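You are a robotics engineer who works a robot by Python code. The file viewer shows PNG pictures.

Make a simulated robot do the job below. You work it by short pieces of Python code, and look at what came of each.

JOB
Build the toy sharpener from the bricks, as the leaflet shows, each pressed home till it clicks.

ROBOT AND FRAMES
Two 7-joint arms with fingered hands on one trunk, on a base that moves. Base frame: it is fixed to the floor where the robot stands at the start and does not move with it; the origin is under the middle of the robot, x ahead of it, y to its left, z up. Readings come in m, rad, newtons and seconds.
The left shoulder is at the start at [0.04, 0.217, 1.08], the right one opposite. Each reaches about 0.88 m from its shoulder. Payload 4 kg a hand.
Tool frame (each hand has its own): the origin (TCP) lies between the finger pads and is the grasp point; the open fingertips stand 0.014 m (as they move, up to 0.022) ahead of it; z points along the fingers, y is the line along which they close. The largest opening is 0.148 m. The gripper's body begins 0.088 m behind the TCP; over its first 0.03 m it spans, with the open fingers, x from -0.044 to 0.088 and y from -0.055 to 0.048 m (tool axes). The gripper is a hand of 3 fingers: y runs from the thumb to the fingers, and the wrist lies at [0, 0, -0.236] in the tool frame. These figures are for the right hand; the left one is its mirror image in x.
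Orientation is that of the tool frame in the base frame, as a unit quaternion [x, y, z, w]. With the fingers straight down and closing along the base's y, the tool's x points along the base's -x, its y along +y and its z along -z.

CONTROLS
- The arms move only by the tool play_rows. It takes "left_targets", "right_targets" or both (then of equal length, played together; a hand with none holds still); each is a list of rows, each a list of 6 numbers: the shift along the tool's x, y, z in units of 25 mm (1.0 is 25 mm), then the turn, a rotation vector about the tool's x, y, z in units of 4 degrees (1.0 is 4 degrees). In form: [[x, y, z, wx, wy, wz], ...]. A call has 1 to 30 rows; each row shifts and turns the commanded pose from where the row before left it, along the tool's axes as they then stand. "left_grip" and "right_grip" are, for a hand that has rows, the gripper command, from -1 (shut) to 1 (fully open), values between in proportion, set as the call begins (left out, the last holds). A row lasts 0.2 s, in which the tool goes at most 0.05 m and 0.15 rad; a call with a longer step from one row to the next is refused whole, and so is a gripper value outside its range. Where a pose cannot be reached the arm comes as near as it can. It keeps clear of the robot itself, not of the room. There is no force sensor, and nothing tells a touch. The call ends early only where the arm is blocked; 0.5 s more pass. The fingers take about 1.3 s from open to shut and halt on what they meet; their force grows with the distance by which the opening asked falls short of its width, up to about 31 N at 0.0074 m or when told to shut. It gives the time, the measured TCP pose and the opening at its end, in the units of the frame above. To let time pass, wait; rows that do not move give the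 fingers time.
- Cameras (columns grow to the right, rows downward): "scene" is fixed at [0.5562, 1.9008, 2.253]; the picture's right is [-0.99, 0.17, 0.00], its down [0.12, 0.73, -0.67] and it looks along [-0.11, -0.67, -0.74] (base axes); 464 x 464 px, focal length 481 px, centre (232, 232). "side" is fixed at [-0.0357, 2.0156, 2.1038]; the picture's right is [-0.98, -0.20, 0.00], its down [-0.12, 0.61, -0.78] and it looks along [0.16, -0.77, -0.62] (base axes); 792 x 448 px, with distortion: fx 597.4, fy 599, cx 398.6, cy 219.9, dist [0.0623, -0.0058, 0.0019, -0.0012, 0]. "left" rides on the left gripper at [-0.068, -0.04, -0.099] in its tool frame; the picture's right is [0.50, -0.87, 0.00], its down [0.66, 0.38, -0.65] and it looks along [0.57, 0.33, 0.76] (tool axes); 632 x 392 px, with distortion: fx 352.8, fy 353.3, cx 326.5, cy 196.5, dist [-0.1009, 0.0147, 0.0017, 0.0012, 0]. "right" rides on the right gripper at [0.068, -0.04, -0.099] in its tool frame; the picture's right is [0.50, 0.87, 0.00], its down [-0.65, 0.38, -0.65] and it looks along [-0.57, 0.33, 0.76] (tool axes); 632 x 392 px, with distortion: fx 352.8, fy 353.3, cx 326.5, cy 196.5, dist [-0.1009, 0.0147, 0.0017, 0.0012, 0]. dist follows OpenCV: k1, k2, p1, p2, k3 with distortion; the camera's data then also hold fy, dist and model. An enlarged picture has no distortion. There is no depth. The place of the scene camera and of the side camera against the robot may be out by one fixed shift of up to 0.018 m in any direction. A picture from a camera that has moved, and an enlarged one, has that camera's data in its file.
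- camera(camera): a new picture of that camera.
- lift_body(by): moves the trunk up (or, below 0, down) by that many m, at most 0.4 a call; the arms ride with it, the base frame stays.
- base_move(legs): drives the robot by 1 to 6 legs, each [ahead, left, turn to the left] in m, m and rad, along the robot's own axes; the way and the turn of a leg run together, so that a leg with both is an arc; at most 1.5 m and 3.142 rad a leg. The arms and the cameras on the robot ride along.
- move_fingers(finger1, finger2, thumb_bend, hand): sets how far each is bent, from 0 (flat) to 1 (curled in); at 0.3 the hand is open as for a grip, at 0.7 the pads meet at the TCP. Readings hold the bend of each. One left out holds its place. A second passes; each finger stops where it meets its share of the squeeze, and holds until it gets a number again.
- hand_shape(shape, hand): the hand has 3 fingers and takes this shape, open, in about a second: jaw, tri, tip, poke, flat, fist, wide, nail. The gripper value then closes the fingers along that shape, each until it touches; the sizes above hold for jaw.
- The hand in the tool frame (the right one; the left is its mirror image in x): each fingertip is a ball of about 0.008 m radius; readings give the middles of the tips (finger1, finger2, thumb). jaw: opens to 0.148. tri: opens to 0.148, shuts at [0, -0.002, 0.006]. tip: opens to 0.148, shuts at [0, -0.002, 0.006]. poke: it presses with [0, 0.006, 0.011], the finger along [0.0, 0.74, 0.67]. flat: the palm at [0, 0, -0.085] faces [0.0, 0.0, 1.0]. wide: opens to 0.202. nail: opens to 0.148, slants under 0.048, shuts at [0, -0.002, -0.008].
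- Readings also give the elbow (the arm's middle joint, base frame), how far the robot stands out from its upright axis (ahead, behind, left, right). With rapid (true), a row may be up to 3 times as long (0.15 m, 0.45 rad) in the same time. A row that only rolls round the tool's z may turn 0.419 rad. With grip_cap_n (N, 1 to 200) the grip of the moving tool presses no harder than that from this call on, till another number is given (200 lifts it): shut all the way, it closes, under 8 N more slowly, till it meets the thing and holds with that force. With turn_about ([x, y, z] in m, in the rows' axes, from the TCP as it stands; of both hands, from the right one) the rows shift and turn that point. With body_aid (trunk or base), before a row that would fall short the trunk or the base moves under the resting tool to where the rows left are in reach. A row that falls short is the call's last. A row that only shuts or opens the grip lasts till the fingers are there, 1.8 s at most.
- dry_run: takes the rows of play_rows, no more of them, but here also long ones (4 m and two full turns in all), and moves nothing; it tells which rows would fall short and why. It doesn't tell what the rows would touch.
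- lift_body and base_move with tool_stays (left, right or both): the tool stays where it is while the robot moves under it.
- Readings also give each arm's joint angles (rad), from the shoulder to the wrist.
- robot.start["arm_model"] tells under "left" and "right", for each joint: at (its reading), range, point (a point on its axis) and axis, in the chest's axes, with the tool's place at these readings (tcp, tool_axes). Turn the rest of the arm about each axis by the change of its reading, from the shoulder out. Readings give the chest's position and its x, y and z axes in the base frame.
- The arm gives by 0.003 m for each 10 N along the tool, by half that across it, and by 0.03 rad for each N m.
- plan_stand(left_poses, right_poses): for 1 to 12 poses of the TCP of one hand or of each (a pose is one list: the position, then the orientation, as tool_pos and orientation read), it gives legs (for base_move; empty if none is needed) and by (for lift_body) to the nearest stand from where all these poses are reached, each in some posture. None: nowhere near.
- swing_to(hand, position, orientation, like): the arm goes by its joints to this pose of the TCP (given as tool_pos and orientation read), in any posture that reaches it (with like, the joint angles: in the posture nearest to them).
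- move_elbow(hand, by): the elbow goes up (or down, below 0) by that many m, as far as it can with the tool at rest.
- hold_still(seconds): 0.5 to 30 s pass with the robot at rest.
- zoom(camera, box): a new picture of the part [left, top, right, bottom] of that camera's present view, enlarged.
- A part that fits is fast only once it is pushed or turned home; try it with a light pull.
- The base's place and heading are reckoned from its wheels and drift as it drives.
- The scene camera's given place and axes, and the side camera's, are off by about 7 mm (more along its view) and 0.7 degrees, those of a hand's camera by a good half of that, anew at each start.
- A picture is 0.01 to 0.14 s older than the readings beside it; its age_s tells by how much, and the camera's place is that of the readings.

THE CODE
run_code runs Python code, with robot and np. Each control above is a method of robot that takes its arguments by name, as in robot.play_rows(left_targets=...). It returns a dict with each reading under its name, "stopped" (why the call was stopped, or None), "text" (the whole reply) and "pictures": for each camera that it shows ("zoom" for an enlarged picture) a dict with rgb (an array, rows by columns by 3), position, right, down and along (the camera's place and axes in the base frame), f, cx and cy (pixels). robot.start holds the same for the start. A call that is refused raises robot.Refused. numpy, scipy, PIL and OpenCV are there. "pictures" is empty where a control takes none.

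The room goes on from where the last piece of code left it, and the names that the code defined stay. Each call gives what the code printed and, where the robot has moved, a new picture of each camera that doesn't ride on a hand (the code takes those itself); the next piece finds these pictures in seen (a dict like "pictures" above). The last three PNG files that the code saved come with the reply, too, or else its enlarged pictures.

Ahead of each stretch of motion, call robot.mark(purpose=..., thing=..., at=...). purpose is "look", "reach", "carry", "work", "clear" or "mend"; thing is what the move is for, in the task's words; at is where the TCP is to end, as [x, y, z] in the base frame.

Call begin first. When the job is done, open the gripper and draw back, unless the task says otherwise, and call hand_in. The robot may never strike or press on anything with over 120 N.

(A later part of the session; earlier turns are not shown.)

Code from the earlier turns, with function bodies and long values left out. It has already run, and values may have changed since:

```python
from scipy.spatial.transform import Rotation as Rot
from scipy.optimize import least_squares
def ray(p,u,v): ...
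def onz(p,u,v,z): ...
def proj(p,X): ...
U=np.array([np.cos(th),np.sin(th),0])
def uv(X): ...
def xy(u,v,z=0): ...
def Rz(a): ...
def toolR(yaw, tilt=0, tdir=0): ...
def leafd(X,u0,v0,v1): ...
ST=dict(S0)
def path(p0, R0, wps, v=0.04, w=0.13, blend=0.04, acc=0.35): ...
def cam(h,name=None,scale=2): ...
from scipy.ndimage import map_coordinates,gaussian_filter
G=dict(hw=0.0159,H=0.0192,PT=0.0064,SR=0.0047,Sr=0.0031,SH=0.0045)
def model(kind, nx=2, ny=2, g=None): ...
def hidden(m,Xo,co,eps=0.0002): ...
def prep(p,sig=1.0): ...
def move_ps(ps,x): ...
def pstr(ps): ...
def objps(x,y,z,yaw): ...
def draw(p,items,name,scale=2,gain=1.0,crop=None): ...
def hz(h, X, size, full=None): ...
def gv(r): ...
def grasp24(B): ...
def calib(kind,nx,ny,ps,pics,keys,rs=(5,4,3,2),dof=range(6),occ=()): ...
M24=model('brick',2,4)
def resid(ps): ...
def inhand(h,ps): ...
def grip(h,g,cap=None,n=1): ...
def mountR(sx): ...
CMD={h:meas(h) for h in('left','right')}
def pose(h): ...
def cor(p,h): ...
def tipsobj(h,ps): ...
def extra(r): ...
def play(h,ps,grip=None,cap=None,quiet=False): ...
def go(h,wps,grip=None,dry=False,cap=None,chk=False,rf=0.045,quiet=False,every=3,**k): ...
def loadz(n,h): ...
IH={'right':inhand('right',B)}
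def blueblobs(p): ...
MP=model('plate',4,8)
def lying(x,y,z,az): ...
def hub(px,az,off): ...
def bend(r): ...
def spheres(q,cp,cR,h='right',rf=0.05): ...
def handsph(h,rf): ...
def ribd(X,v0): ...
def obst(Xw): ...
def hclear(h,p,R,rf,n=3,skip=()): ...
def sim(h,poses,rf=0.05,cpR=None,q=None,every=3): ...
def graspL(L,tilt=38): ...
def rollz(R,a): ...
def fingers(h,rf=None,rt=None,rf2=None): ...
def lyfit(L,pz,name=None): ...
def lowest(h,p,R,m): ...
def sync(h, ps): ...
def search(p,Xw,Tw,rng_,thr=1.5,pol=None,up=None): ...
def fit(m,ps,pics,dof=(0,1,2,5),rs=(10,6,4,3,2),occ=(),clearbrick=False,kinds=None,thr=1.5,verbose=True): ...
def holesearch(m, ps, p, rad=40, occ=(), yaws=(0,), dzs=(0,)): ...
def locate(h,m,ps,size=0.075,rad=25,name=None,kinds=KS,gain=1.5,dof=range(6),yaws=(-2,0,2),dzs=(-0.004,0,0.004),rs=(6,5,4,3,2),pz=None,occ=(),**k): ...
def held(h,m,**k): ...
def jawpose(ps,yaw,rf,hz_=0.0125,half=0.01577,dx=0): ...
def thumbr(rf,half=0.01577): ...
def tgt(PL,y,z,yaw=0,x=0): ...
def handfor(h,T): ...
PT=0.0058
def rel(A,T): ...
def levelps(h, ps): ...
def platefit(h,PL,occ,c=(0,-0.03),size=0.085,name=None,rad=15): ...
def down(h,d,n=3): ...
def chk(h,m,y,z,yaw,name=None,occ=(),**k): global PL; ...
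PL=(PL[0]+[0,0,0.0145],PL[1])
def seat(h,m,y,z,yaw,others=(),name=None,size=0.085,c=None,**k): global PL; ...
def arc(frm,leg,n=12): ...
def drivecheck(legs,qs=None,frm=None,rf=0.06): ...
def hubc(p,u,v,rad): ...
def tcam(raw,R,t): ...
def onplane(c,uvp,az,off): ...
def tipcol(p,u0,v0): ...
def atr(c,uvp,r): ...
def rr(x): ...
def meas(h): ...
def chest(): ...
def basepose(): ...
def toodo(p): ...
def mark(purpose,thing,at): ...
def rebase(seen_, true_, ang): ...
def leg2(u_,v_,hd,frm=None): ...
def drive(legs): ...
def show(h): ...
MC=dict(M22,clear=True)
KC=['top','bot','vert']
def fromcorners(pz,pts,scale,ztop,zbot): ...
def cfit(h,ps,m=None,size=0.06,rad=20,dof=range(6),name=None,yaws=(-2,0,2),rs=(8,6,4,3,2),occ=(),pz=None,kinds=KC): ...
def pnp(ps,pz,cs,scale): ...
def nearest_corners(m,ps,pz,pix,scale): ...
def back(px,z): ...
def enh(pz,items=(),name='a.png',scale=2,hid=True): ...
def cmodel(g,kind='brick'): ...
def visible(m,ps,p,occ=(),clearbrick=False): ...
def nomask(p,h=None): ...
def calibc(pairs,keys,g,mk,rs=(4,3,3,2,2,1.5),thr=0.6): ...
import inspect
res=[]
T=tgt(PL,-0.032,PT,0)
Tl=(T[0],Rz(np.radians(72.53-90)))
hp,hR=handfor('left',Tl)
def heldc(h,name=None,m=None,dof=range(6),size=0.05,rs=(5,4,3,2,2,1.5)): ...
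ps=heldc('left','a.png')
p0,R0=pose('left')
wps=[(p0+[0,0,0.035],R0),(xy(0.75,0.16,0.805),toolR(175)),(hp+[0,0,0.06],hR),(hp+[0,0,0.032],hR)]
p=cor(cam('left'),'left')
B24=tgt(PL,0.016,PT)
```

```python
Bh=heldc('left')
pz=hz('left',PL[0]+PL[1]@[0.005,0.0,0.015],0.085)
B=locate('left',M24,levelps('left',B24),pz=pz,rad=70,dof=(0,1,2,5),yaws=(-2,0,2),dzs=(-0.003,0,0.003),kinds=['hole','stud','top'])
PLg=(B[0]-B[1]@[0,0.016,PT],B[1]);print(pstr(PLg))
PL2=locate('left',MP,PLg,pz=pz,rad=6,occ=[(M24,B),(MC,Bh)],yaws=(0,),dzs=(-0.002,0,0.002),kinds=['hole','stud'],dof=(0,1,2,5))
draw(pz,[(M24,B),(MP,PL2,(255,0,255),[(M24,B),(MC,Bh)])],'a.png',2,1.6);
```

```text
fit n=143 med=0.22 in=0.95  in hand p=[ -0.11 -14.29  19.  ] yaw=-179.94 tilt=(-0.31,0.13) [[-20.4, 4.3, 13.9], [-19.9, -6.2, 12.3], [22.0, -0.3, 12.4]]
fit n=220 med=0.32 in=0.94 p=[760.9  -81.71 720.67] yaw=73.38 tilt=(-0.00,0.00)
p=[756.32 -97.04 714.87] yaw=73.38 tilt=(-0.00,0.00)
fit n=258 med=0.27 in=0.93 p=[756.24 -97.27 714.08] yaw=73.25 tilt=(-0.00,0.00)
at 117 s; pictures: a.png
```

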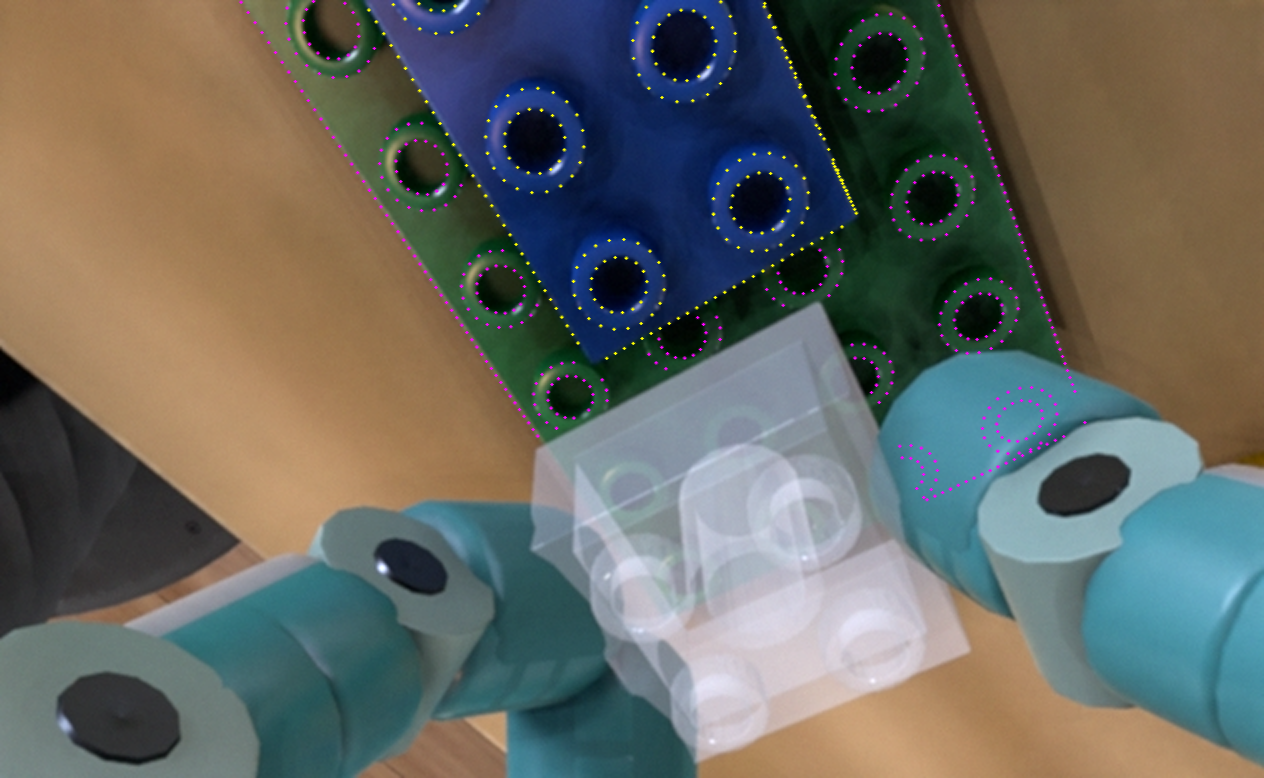

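```python
HB=0.0192
ASM=[(MP,(0,0,0)),(M24,(0.016,PT,0))]
def items(PL,A=None): return [(m,tgt(PL,*l)) for m,l in (A or ASM)]
def fitasm(PL,pics,occ=(),dof=(0,1,2,5),rs=(6,4,3,2,2),kinds=('hole','stud'),A=None,thr=1.5,verbose=True):
    dof=list(dof);A=A or ASM
    for r_ in rs:
        dat=[];its=items(PL,A)
        for p in pics:
            for i,(m,ps) in enumerate(its):
                if m.get('clear'): continue
                v=visible(m,ps,p,list(occ)+[x for j,x in enumerate(its) if j!=i])&np.isin(m['K'],kinds if r_<5 else ['hole'])
                if not v.any(): continue
                Xw=ps[0]+m['X'][v]@ps[1].T;q,n,ok,b=search(p,Xw,m['T'][v]@ps[1].T,r_,thr,m['K'][v]=='hole',ps[1][:,2])
                if ok.any(): dat.append((p,(Xw[ok]-PL[0])@PL[1],q[ok],n[ok],np.minimum(1,b[ok]/6)**0.5,i))
        def rr(y):
            x=np.zeros(6);x[dof]=y;x[:3]*=1e-3;x[3:]*=0.02;t,R=move_ps(PL,x)
            return np.concatenate([((proj(p,t+X@R.T)-q)*n).sum(1)*w for p,X,q,n,w,_ in dat]+[y*0.05*r_])
        so=least_squares(rr,np.zeros(len(dof)),loss='cauchy',f_scale=max(0.6,r_/4));x=np.zeros(6);x[dof]=so.x;x[:3]*=1e-3;x[3:]*=0.02;PL=move_ps(PL,x)
    e=np.abs(so.fun[:-len(dof)])
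    if verbose: print('asm n=%s med=%.2f in=%.2f'%([(d[5],len(d[1])) for d in dat],np.median(e),(e<1).mean()),pstr(PL))
    return PL
def drawasm(pz,PL,extra_=(),name='a.png',gain=1.5,scale=2):
    its=items(PL);ex=list(extra_)
    draw(pz,[(m,ps,(255,0,255),ex+[x for j,x in enumerate(its) if j!=i]) for i,(m,ps) in enumerate(its)]+[(m,ps,(255,255,0),its) for m,ps in ex],name,scale,gain)
PL=fitasm(PL2,[pz],occ=[(MC,Bh)]); fitasm(PL,[pz],occ=[(MC,Bh)],dof=range(6))
IH['left']=inhand('left',Bh)
hp,hR=handfor('left',tgt(PL,-0.0332,PT+0.0062))
p0,R0=pose('left');print(hp-p0,np.degrees(Rot.from_matrix(R0.T@hR).as_rotvec()))
mark('carry','clear 2x2 brick',hp)
go('left',[(np.r_[hp[:2],p0[2]-0.004],hR),(hp,hR)],v=0.012,blend=0.004)
Bh=heldc('left')
pz=hz('left',PL[0]+PL[1]@[0.0,-0.015,0.02],0.075)
PL=fitasm(levelps('left',PL),[pz],occ=[(MC,Bh)],rs=(10,8,6,4,3,2,2));print(rel(Bh,tgt(PL,-0.032,PT)))
drawasm(pz,PL,[(MC,Bh)])
```

```text
asm n=[(0, 263), (1, 145)] med=0.34 in=0.92 p=[756.19 -97.25 714.06] yaw=73.29 tilt=(-0.00,0.00)
asm n=[(0, 264), (1, 145)] med=0.29 in=0.93 p=[756.23 -97.29 714.01] yaw=73.32 tilt=(-0.19,0.13)
[ 0.0054 -0.0044 -0.0275] [-0.1331 -0.3107 -0.7158]
left uv [ 0.741 -0.045  0.746] yaw 163.5 meas-cmd [-1.2  0.1  0.9] [ 0.14 -0.11  0.16] w 0.0276 q [ 1.29 -0.13 -1.55  1.54 -2.5   1.99  0.92] elb [0.76 0.23 0.98] t 118.0
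fit n=128 med=0.15 in=0.91  in hand p=[ -0.27 -14.32  18.81] yaw=-179.94 tilt=(-0.16,0.09) [[-20.4, 4.2, 13.7], [-19.9, -6.3, 12.1], [22.0, -0.4, 12.2]]
asm n=[(0, 155), (1, 175)] med=0.40 in=0.83 p=[755.88 -96.68 713.98] yaw=73.45 tilt=(0.11,0.14)
off [ 0.4  -1.53  6.38] mm, turn [ 0.33 -0.03 -0.16] deg
at 118 s; pictures: scene, side, a.png
```

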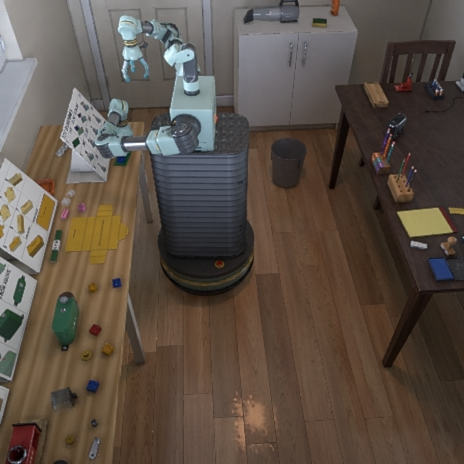

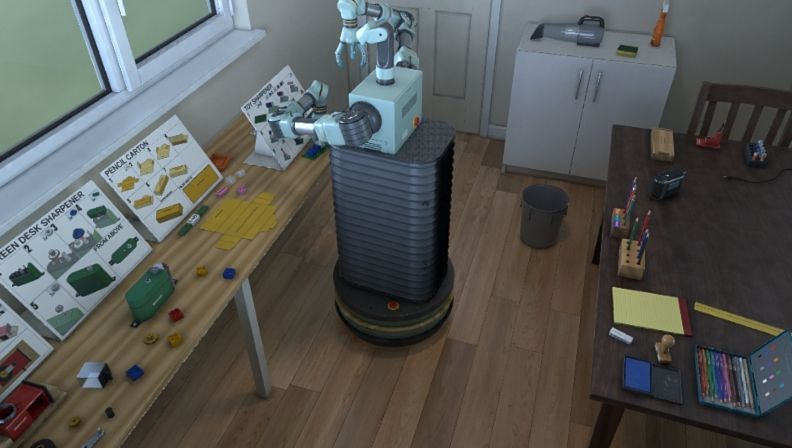

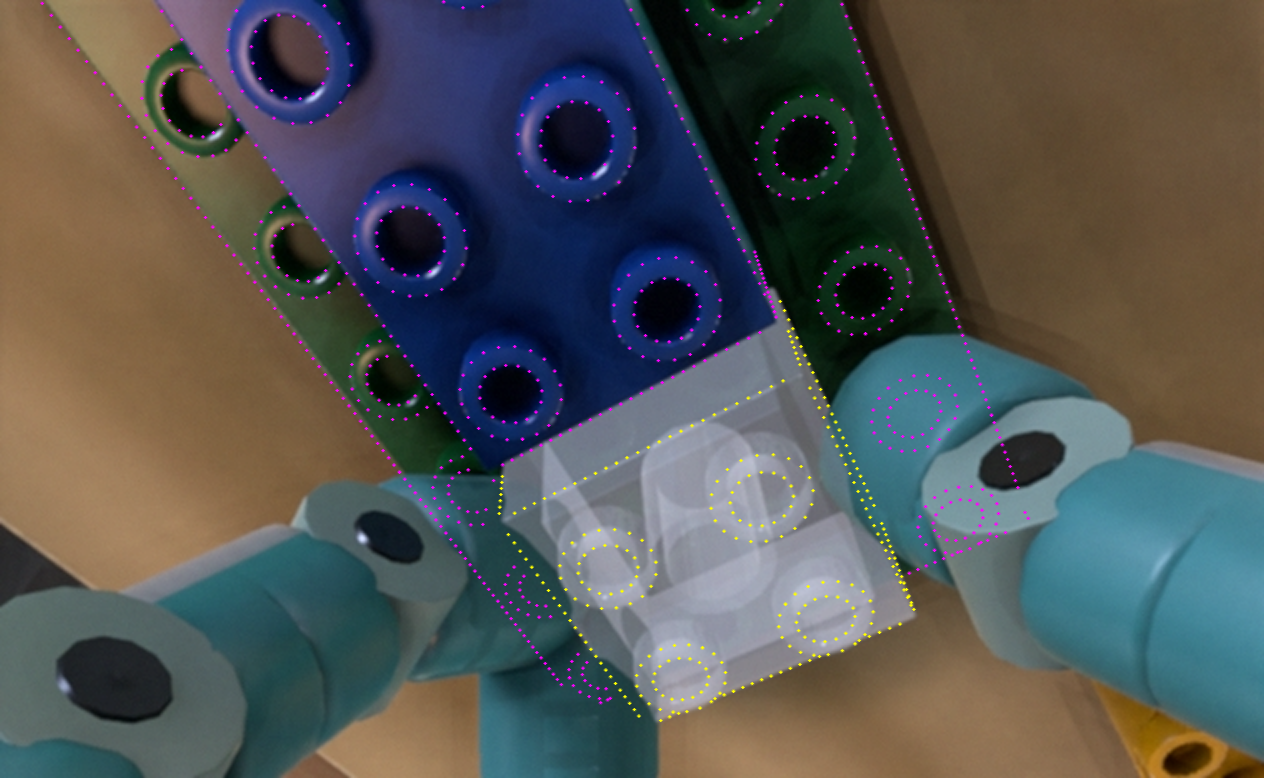

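```python
def corr(h,Bh,T,dz=None,rot=True):
    # hand pose that takes the held thing from Bh to T
    p,R=pose(h);Rc=T[1]@Bh[1].T if rot else np.eye(3);return T[0]+Rc@(p-Bh[0]),Rc@R
Bh=(pose('left')[0]+pose('left')[1]@IH['left'][0],pose('left')[1]@IH['left'][1]);print(rel(Bh,tgt(PL,-0.032,PT)))
a=corr('left',Bh,tgt(PL,-0.0321,PT+0.0052));b=corr('left',Bh,tgt(PL,-0.0321,PT+0.0030))
play('left',[a,b])
Bh=heldc('left')
pz=hz('left',PL[0]+PL[1]@[0.0,-0.015,0.02],0.075)
PL=fitasm(levelps('left',PL),[pz],occ=[(MC,Bh)],rs=(10,8,6,4,3,2,2));print(rel(Bh,tgt(PL,-0.032,PT)))
drawasm(pz,PL,[(MC,Bh)])
```

```text
off [ 0.36 -1.7   6.18] mm, turn [ 0.17 -0.06 -0.16] deg
left uv [ 0.741 -0.044  0.744] yaw 163.5 meas-cmd [-1.2 -0.3  2.4] [ 0.13 -0.2  -0.  ] w 0.0277 q [ 1.29 -0.13 -1.56  1.55 -2.51  1.98  0.92] elb [0.76 0.24 0.98] t 118.8
fit n=140 med=0.18 in=0.89  in hand p=[ -0.08 -14.38  18.8 ] yaw=179.94 tilt=(-0.51,0.24) [[-20.4, 4.3, 13.7], [-19.8, -6.5, 14.6], [22.0, -0.3, 12.1]]
asm n=[(0, 157), (1, 185)] med=0.43 in=0.83 p=[755.79 -96.5  713.87] yaw=73.58 tilt=(0.20,0.13)
off [ 0.14 -0.28  3.31] mm, turn [-0.19 -0.19 -0.01] deg
at 119 s; pictures: scene, side, a.png
```

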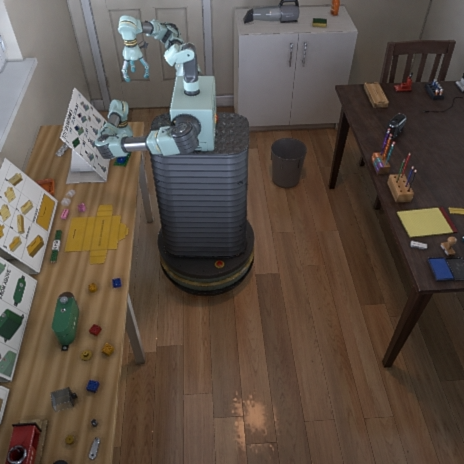

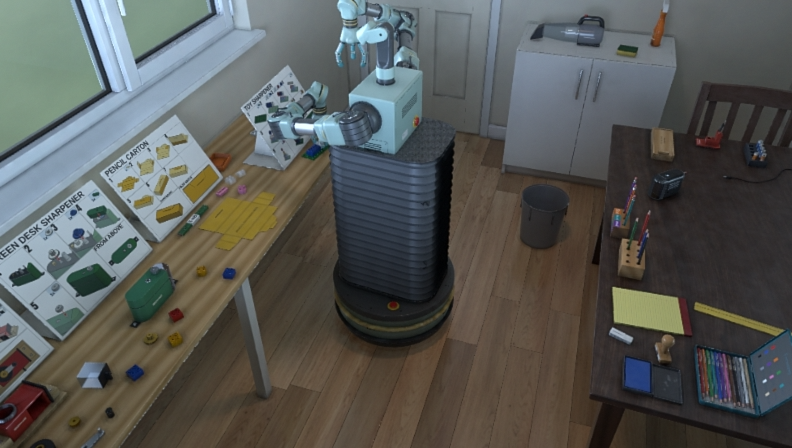

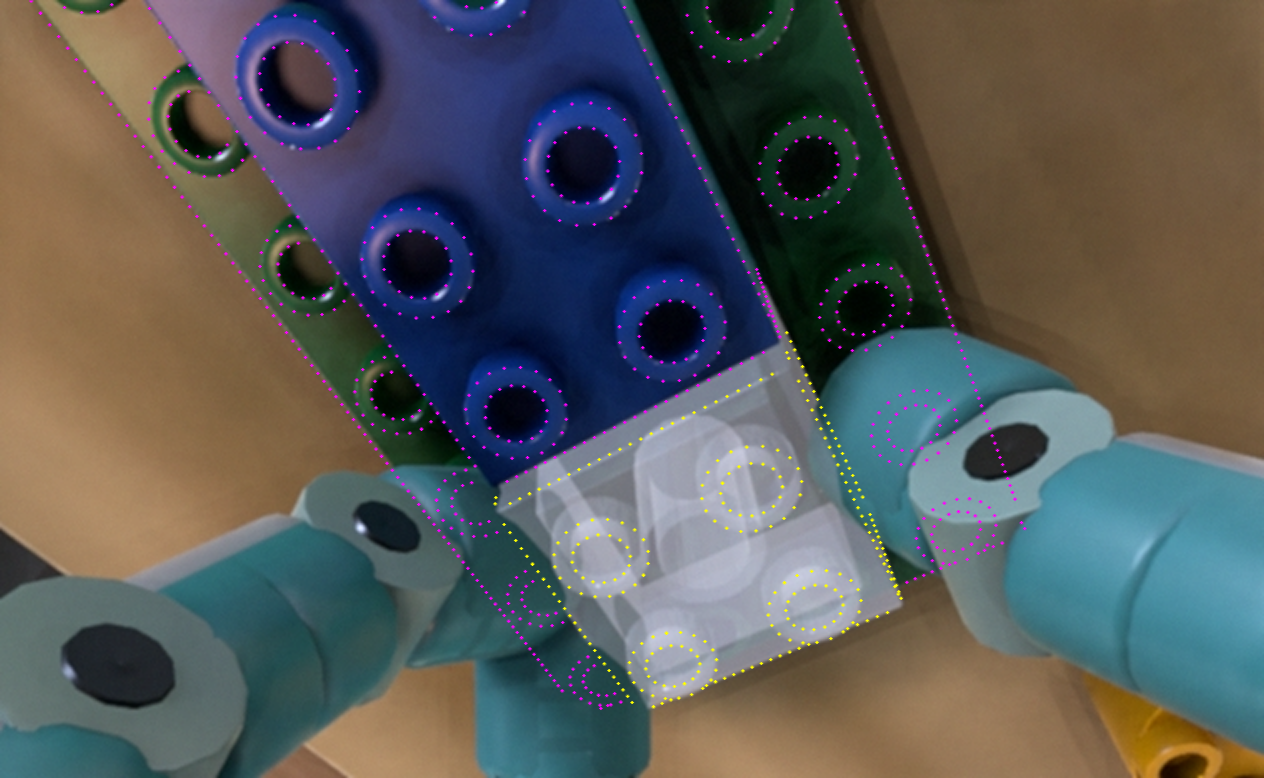

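```python
p0,R0=pose('left')
mark('work','clear 2x2 brick',p0-[0,0,0.0033])
PLb=PL
play('left',[(p0-[0,0,d],R0) for d in (0.003,0.006,0.009,0.0115)],grip=-1,cap=20)
def chk2(h,m,loc,name='a.png',c=None,dz=0,size=0.075,rs=(10,8,6,4,3,2,2),rad=0):
    global PL
    Bh=heldc(h,m=m) if m.get('clear') else held(h,m,verbose=False,rad=8)
    if m.get('clear'): IH[h]=inhand(h,Bh)
    P=levelps(h,(PL[0]+[0,0,dz],PL[1]))
    pz=hz(h,P[0]+P[1]@(c if c is not None else [0,loc[0]*0.5,loc[1]+0.014]),size);chk2.pz=pz
    if rad: P=asmsearch(P,pz,rad,[(m,Bh)])
    PL=fitasm(P,[pz],occ=[(m,Bh)],rs=rs);print(rel(Bh,tgt(PL,*loc)),'meas-cmd',((meas(h)[0]-CMD[h][0])*1000).round(1))
    drawasm(pz,PL,[(m,Bh)],name);return Bh
def asmsearch(PL,p,rad=30,occ=(),dzs=(-0.004,-0.002,0,0.002,0.004),yaws=(0,)):
    im=prep(p).sum(-1);a=np.arange(12)*np.pi/6;ring=np.stack([np.cos(a),np.sin(a),0*a],1);I=np.pad(gaussian_filter(im,1.0),rad+1,mode='edge');Mk=np.pad(~p['_m'],rad+1);Hh,W=im.shape;best_=None;c=np.array(p['position'])
    ref=onz(p,W/2,Hh/2,PL[0][2]+0.015);dr=(ref-c)/np.linalg.norm(ref-c)
    for dy in yaws:
      for dz in dzs:
        Q=(PL[0]+dr*dz,Rz(np.radians(dy))@PL[1]);S=np.zeros((2*rad+1,)*2);its=items(Q)
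        for k,(m,q) in enumerate(its):
          if m.get('clear'): continue
          for s in m['st']:
            o=np.r_[s,m['H']+G['SH']];Xi=q[0]+(o+ring*0.0022)@q[1].T;Xo=q[0]+(o+ring*0.0036)@q[1].T;vis=np.ones(12,bool)
            for m2,(t2,R2) in list(occ)+[x for j,x in enumerate(its) if j!=k]: vis&=~hidden(m2,(Xo-t2)@R2,R2.T@(c-t2),-0.0006)
            if not vis.any(): continue
            for (a1,b1),(a2,b2) in zip(np.floor(proj(p,Xi)).astype(int)[vis],np.floor(proj(p,Xo)).astype(int)[vis]):
                if 0<=min(a1,a2) and max(a1,a2)<W and 0<=min(b1,b2) and max(b1,b2)<Hh:
                    S+=np.clip(I[b2+1:b2+2*rad+2,a2+1:a2+2*rad+2]-I[b1+1:b1+2*rad+2,a1+1:a1+2*rad+2],-40,40)*Mk[b2+1:b2+2*rad+2,a2+1:a2+2*rad+2]
        j,i=np.unravel_index(S.argmax(),S.shape)
        if best_ is None or S.max()>best_[0]: best_=(S.max(),i-rad,j-rad,Q,dz)
    _,i,j,Q,dz=best_;cc=ref+dr*dz;u=proj(p,cc)[0];o,d=ray(p,u[0]+i,u[1]+j);return Q[0]+o+d*np.linalg.norm(cc-o)-cc,Q[1]
Bh=chk2('left',MC,(-0.032,PT,0),dz=-0.008,rad=30)
```

```text
left uv [ 0.742 -0.045  0.74 ] yaw 163.5 meas-cmd [-0.6 -0.9  9.4] [-0.26 -0.63 -0.  ] w 0.0277 q [ 1.29 -0.13 -1.57  1.54 -2.5   1.95  0.94] elb [0.76 0.24 0.98] t 120.1
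fit n=133 med=0.33 in=0.85  in hand p=[ -0.3  -14.41  17.64] yaw=179.87 tilt=(-2.43,-0.11) [[-20.5, 3.7, 12.6], [-20.0, -5.9, 12.1], [19.0, -0.5, 11.0]]
asm n=[(0, 153), (1, 188)] med=0.38 in=0.86 p=[755.14 -95.94 706.59] yaw=73.48 tilt=(0.63,-0.27)
off [ 0.97 -0.38  0.4 ] mm, turn [-2.37 -0.37  0.15] deg meas-cmd [-0.6 -0.9  9.4]
at 120 s; pictures: scene, side, a.png
```

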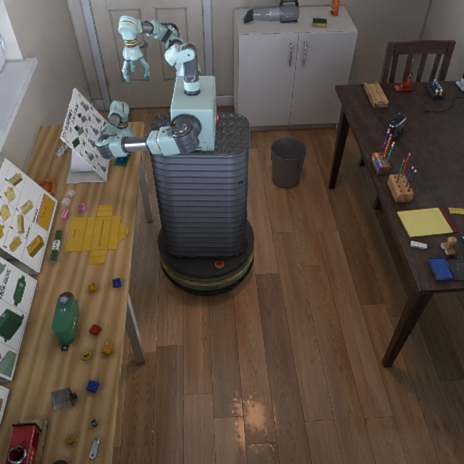

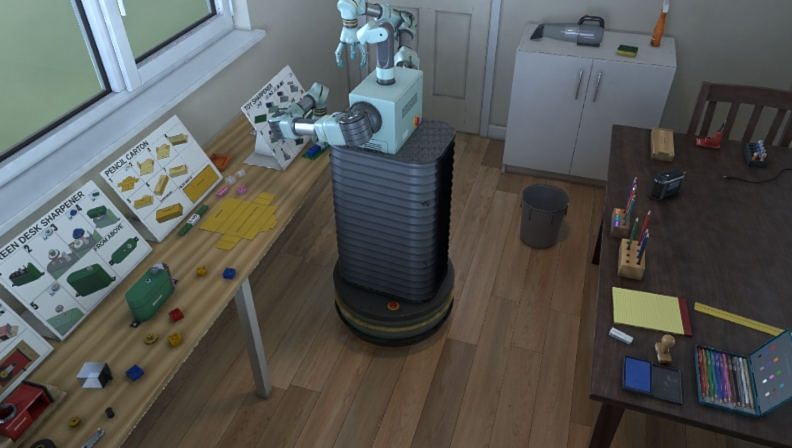

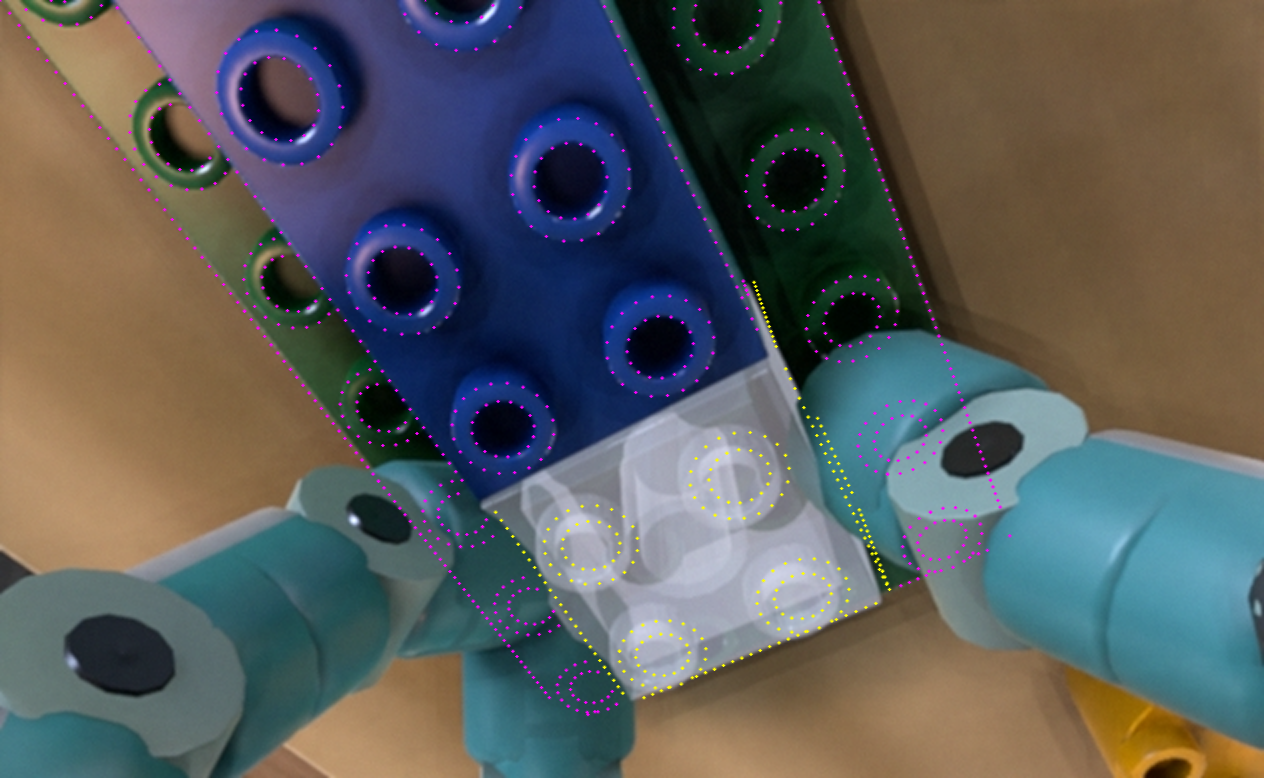

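```python
T=tgt(PL,-0.032,PT);pz=nomask(chk2.pz)
enh(pz,[(MC,T)],'b.png',2)
Bs=fit(MC,T,[pz],rs=(3,2,2,1.5),kinds=KC,thr=0.6,dof=(0,1,2,5),occ=items(PL)[1:]);print(rel(Bs,T))
IH['left']=inhand('left',T);print(pstr(IH['left']))
seatp=pose('left')[0]+[0,0,PLb[0][2]-PL[0][2]];print(seatp)
mark('work','clear 2x2 brick',seatp+[0,0,0.0025])
R0=pose('left')[1]
play('left',[(seatp+[0,0,d],R0) for d in (-0.003,0.0005,0.0025)])
PL=levelps('left',(PL[0]+[0,0,PLb[0][2]-PL[0][2]+0.0025],PL[1]))
pz=hz('left',PL[0]+PL[1]@[0.0,-0.015,0.02],0.075)
P=fitasm(asmsearch(PL,pz,20,[(MC,tgt(PL,-0.032,PT))]),[pz],occ=[(MC,tgt(PL,-0.032,PT))],dof=range(6))
T=tgt(P,-0.032,PT)
enh(nomask(pz),[(MC,T)],'a.png',2)
Bs=fit(MC,T,[pz],rs=(3,2,2,1.5),kinds=KC,thr=0.6,dof=(0,1,2,5),occ=items(P)[1:]);print(rel(Bs,T))
```

```text
fit n=94 med=0.33 in=0.81 p=[ 747.01 -124.91  715.05] yaw=72.68 tilt=(0.62,-0.27)
off [0.34 1.92 2.71] mm, turn [ 0.01 -0.   -0.79] deg
p=[ -0.68 -13.44  18.04] yaw=-179.96 tilt=(-0.07,-0.48)
[ 0.7331 -0.1235  0.7377]
left uv [ 0.741 -0.044  0.741] yaw 163.5 meas-cmd [-1.6  0.2  1. ] [ 0.13 -0.2  -0.  ] w 0.0276 q [ 1.29 -0.13 -1.57  1.54 -2.49  1.95  0.93] elb [0.76 0.23 0.98] t 121.0
asm n=[(0, 149), (1, 187)] med=0.36 in=0.89 p=[755.32 -96.22 715.81] yaw=73.57 tilt=(0.03,0.10)
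fit n=100 med=0.33 in=0.90 p=[ 747.1  -124.95  724.63] yaw=73.06 tilt=(0.03,0.10)
off [0.24 2.1  2.96] mm, turn [-0.    0.   -0.52] deg
at 121 s; pictures: scene, side, b.png, a.png
```

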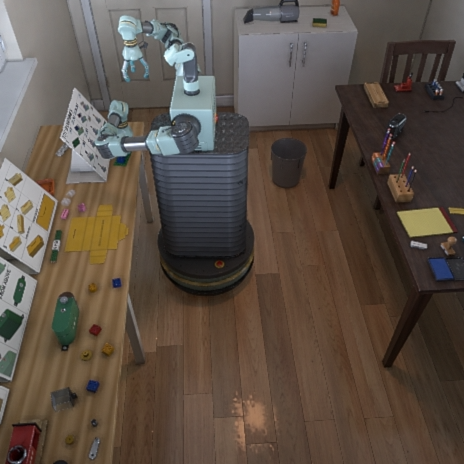

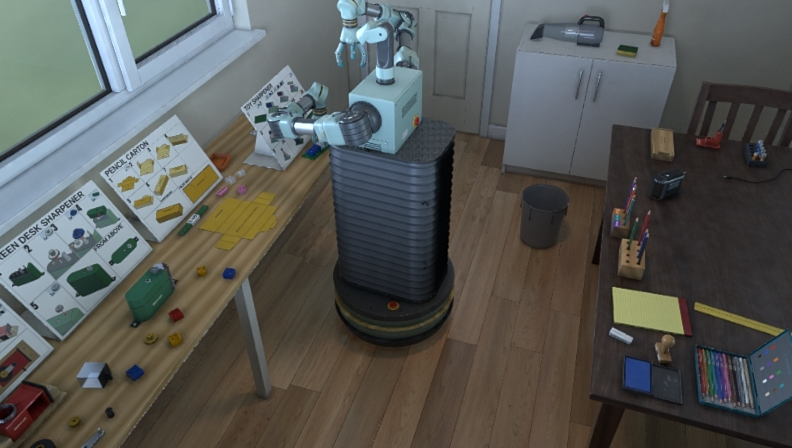

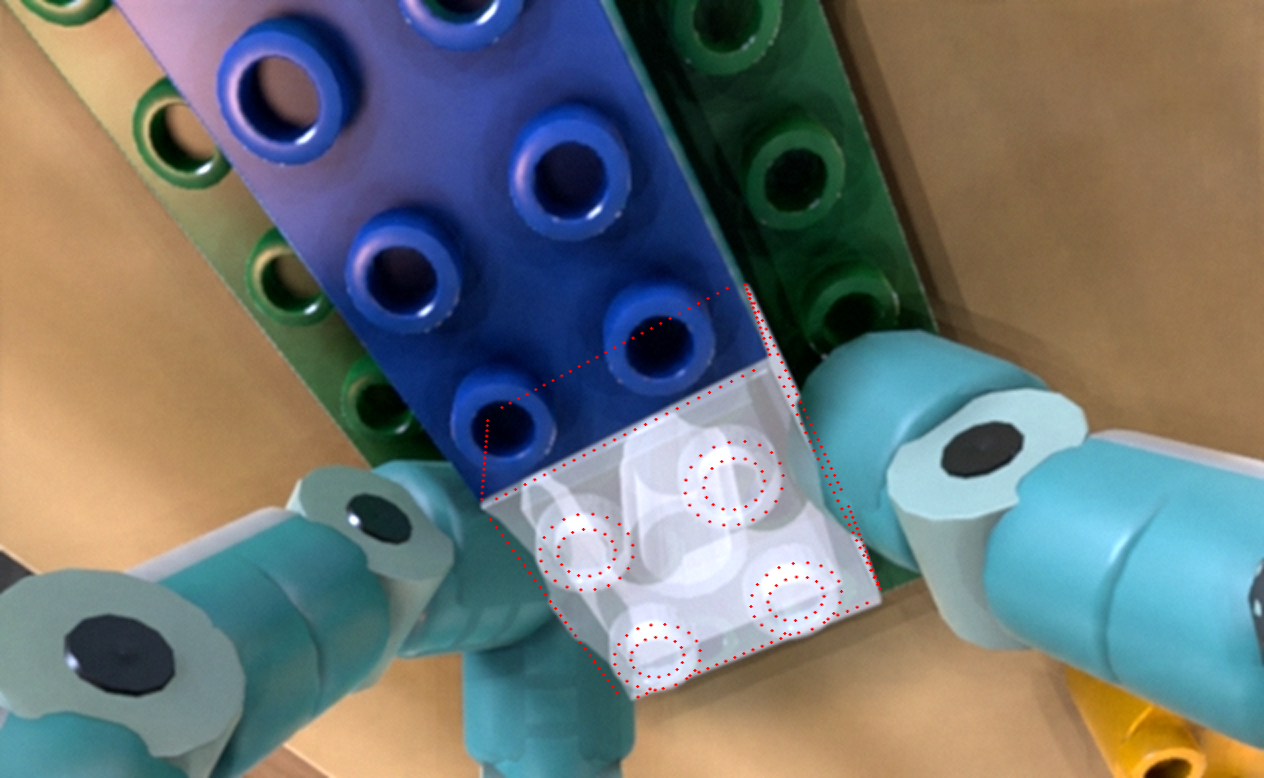

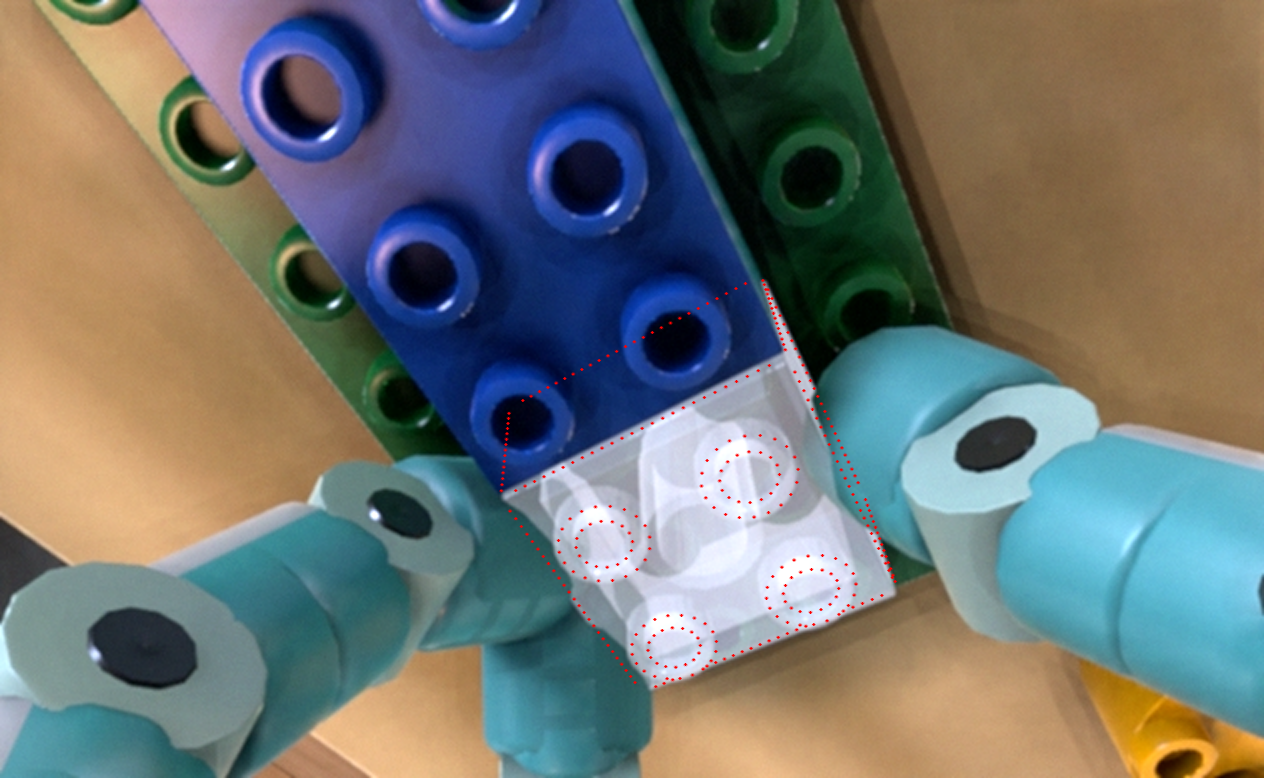

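```python
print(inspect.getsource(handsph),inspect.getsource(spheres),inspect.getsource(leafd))
C2=objps(1.0196,0.196,0.7146,65)
for yaw in (65,155,245,335):
    p,R=jawpose(C2,yaw,0.0085,0.0135);print(yaw,uv(p).round(3),hclear('left',p,R,0.03,3,skip=('table',)))
g,gR=jawpose(C2,245,0.0085,0.0135)
p0,R0=pose('left')
wps=[(p0+[0,0,0.05],R0),(xy(0.76,0.20,0.84),toolR(200)),(xy(0.90,0.30,0.84),toolR(235)),(g+[0,0,0.05],gR),(g,gR)]
q=sim('left',path(p0,R0,wps),0.03,every=2)
```

```text
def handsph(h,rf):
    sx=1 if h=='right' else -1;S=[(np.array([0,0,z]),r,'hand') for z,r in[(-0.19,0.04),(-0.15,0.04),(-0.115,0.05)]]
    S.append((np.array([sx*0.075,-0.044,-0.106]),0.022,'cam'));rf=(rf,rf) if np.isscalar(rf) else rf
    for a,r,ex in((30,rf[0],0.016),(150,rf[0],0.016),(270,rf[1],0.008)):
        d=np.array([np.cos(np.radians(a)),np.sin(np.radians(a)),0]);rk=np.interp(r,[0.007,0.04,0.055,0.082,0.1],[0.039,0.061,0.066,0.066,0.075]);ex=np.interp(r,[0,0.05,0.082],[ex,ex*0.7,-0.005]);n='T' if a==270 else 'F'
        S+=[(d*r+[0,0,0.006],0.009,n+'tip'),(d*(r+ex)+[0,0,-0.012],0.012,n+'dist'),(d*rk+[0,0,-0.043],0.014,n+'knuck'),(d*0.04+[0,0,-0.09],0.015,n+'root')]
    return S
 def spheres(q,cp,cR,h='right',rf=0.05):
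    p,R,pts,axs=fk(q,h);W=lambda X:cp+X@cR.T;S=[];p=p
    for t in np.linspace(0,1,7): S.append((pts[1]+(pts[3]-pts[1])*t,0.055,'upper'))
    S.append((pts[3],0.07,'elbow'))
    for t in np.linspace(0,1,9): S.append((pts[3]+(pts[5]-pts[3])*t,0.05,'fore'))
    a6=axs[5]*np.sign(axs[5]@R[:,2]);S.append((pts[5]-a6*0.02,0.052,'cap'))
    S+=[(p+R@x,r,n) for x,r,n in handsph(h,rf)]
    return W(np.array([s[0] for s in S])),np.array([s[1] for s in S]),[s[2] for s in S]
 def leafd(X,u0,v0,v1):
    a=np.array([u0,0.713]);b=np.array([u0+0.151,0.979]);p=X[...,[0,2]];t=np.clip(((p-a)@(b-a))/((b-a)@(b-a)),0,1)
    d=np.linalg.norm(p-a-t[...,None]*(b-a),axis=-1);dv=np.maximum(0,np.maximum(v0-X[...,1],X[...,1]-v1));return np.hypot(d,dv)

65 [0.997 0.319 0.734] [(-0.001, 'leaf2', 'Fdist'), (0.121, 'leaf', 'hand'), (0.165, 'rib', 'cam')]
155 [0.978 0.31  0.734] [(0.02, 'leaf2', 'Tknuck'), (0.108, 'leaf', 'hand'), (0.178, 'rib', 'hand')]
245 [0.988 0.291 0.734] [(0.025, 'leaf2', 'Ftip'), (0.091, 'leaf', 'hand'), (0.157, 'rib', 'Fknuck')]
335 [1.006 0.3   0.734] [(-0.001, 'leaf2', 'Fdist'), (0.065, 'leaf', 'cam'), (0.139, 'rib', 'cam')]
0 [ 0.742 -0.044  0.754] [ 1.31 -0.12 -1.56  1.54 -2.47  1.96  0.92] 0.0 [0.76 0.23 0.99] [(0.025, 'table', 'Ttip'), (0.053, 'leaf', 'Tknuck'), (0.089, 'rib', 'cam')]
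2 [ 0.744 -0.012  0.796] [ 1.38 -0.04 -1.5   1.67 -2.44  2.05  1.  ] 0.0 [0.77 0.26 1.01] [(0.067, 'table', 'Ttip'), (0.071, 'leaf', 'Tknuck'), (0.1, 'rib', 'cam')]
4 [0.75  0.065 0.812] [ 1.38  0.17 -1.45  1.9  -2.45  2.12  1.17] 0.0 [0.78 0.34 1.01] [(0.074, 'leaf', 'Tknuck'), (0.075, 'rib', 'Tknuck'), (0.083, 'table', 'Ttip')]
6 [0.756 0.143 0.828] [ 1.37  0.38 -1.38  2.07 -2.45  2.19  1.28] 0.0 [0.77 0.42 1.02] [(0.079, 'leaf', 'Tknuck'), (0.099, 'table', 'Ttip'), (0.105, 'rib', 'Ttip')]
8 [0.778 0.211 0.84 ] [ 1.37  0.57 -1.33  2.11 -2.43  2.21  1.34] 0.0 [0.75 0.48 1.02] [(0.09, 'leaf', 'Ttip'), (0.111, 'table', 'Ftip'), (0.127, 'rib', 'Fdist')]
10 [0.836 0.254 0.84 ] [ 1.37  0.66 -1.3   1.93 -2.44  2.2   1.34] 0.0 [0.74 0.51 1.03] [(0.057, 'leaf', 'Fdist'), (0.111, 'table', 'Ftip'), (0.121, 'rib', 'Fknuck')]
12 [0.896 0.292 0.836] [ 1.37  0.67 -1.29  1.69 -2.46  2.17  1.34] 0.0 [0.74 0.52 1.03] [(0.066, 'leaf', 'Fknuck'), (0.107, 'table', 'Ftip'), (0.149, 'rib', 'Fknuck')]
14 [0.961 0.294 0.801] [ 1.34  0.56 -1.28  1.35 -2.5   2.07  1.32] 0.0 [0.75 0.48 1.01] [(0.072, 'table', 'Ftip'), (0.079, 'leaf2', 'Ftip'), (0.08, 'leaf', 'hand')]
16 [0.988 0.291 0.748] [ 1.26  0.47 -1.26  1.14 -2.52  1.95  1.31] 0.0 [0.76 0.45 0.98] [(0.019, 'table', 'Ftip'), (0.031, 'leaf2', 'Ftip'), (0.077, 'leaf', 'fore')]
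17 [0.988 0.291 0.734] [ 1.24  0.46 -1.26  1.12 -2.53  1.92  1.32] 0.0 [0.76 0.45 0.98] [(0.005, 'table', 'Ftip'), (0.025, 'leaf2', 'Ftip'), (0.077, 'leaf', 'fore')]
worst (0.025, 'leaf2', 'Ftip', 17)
at 121 s; pictures: none, as the robot has not moved
```

```python
g,gR=jawpose(C2,155,0.0085,0.0135)
wps=[(p0+[0,0,0.05],R0),(xy(0.76,0.21,0.82),toolR(162)),(xy(0.90,0.31,0.81),toolR(158)),(g+[0,0,0.035],gR),(g,gR)]
q=sim('left',path(p0,R0,wps),(0.0085,0.04),every=2)
```

```text
0 [ 0.742 -0.044  0.754] [ 1.31 -0.12 -1.56  1.54 -2.47  1.96  0.92] 0.0 [0.76 0.23 0.99] [(0.025, 'table', 'Ttip'), (0.046, 'leaf', 'Ttip'), (0.089, 'rib', 'cam')]
2 [ 0.744 -0.012  0.793] [ 1.38 -0.04 -1.52  1.67 -2.42  2.03  0.92] 0.0 [0.77 0.26 1.01] [(0.064, 'leaf', 'Ttip'), (0.064, 'table', 'Ttip'), (0.094, 'rib', 'cam')]
4 [0.75  0.067 0.803] [ 1.4   0.18 -1.5   1.9  -2.41  2.04  0.92] 0.0 [0.78 0.34 1.02] [(0.064, 'leaf', 'Ttip'), (0.066, 'rib', 'Ttip'), (0.074, 'table', 'Ttip')]
6 [0.755 0.146 0.812] [ 1.41  0.4  -1.48  2.07 -2.37  2.04  0.86] 0.0 [0.77 0.42 1.03] [(0.063, 'leaf', 'Ttip'), (0.081, 'rib', 'Tknuck'), (0.083, 'table', 'Ttip')]
8 [0.775 0.217 0.818] [ 1.43  0.61 -1.48  2.12 -2.33  2.01  0.71] 0.0 [0.75 0.49 1.04] [(0.062, 'leaf', 'Tknuck'), (0.089, 'table', 'Ttip'), (0.125, 'rib', 'Tknuck')]
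10 [0.837 0.265 0.815] [ 1.46  0.7  -1.51  1.93 -2.28  1.93  0.44] 0.0 [0.74 0.53 1.05] [(0.072, 'leaf', 'Tknuck'), (0.086, 'table', 'Ttip'), (0.154, 'rib', 'Tknuck')]
12 [0.902 0.305 0.805] [ 1.48  0.71 -1.55  1.66 -2.24  1.86  0.16] 0.0 [0.73 0.53 1.05] [(0.076, 'table', 'Ttip'), (0.094, 'leaf', 'hand'), (0.114, 'leaf2', 'Ttip')]
14 [0.966 0.31  0.769] [ 1.43  0.59 -1.57  1.3  -2.21  1.77 -0.06] 0.0 [0.75 0.49 1.04] [(0.039, 'table', 'Ttip'), (0.04, 'leaf2', 'Ttip'), (0.097, 'leaf', 'fore')]
16 [0.978 0.31  0.734] [ 1.37  0.54 -1.56  1.19 -2.21  1.7  -0.1 ] 0.0 [0.76 0.47 1.02] [(0.005, 'table', 'Ttip'), (0.013, 'leaf2', 'Ttip'), (0.095, 'leaf', 'fore')]
worst (0.013, 'leaf2', 'Ttip', 16)
at 121 s; pictures: none, as the robot has not moved
```

```python
ASM.append((MC,(-0.032,PT,0)))
p0,R0=pose('left')
mark('clear','clear 2x2 brick',p0-[0,0,0.0022])
down('left',0.0022,1)
pz=hz('left',PL[0]+PL[1]@[0.0,-0.015,0.02],0.075)
fingers('left',0.0085,0.042)
pz=hz('left',PL[0]+PL[1]@[0.0,-0.015,0.02],0.075)
PL=fitasm(levelps('left',(P[0]-[0,0,0.002],P[1])),[pz],rs=(10,8,6,4,3,2,2));PLL=PL
hov=g-U*0.012+[0,0,0.036]
mark('reach','second clear 2x2 brick',hov)
p0,R0=pose('left')
wps=[(p0+R0[:,1]*0.003+[0,0,0.012],R0),(p0+R0[:,1]*0.003+[0,0,0.05],R0),(xy(0.76,0.21,0.82),toolR(162)),(xy(0.90,0.31,0.81),toolR(158)),(hov,gR)]
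ps_=path(p0,R0,wps[:1],v=0.01,acc=0.6)+path(*wps[0],wps[1:],blend=0.03,acc=0.45)
play('left',ps_)
p=cor(cam('left'),'left');enh(p,[(MC,C2)],'a.png',2)
```

```text
t 122.8 w 0.0331 [0.68, 0.68, 0.51] [[-10.0, 4.7, 7.1], [8.9, 4.4, 6.6], [-0.2, -41.8, 5.6]] []
asm n=[(0, 87), (1, 64)] med=0.63 in=0.72 p=[755.16 -98.16 711.53] yaw=71.40 tilt=(-0.08,-0.07)
left uv [0.967 0.308 0.77 ] yaw 155.0 meas-cmd [ 0.3 -1.8  0.2] [ 0.    0.   -0.04] w 0.0339 q [ 1.45  0.59 -1.59  1.33 -2.2   1.76 -0.05] elb [0.75 0.49 1.04] t 127.0
at 127 s; pictures: scene, side, a.png
```

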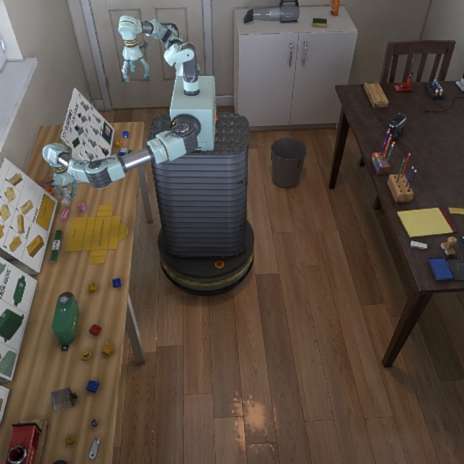

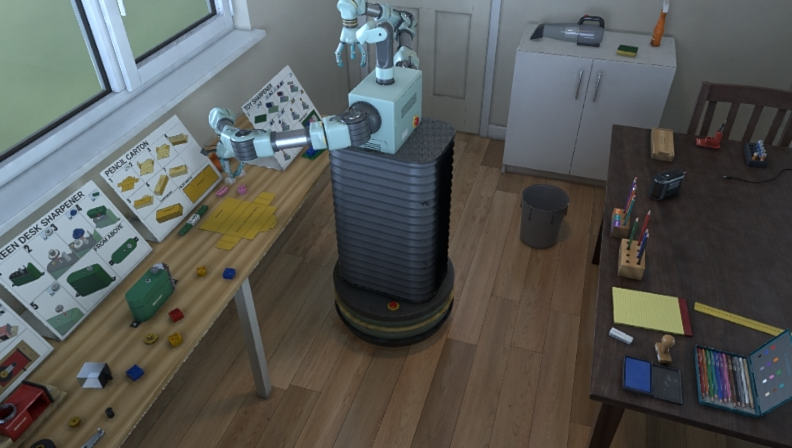

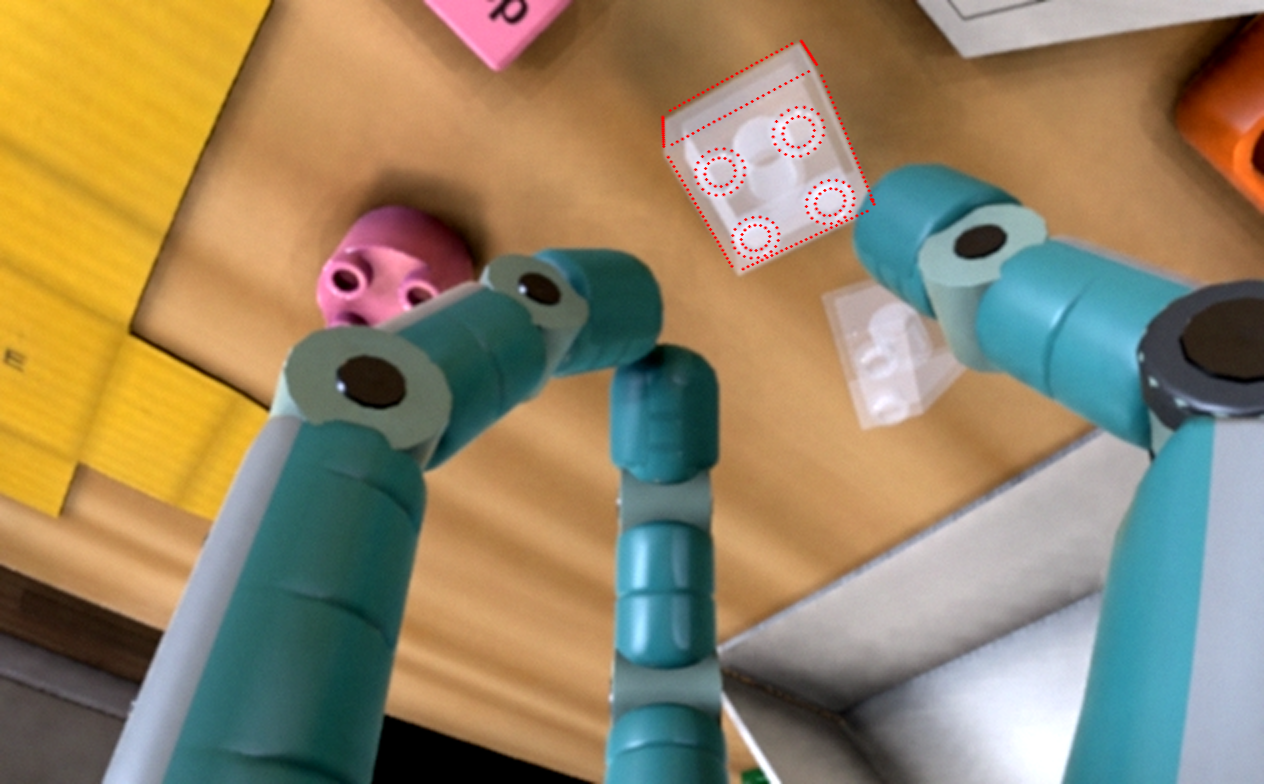

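```python
PL=levelps('left',(P[0]-[0,0,0.002],P[1]))
pz=nomask(hz('left',C2[0]+[0,0,0.01],0.06))
C2f=fit(MC,levelps('left',C2),[pz],rs=(12,8,6,4,3,2,2,1.5),kinds=KC,thr=0.6,dof=(0,1,2,5))
enh(pz,[(MC,C2f)],'a.png',2)
CSp=np.array([1.003,0.137,0.7146])
pcs=hz('left',CSp+[0,0,0.01],0.06);enh(pcs,[],'b.png',2)
MR=model('round');PK=objps(0.947,0.248,0.7146,17)
ppk=hz('left',PK[0]+[0,0,0.01],0.06);enh(ppk,[(MR,PK)],'c.png',2)
print(uv(onz(p,965/2,57/2,0.7146)),uv(onz(p,920/2,2/2,0.7146)),uv(onz(p,720/2,652/2,0.7146)),uv(onz(p,1095/2,430/2,0.7146)))
```

```text
fit n=155 med=0.20 in=0.99 p=[1019.05  195.33  714.51] yaw=66.17 tilt=(0.00,0.00)
[1.0335 0.2873 0.7146] [1.0334 0.3028 0.7146] [0.8327 0.1577 0.7146] [1.0011 0.1631 0.7146]
at 127 s; pictures: a.png, b.png, c.png
```

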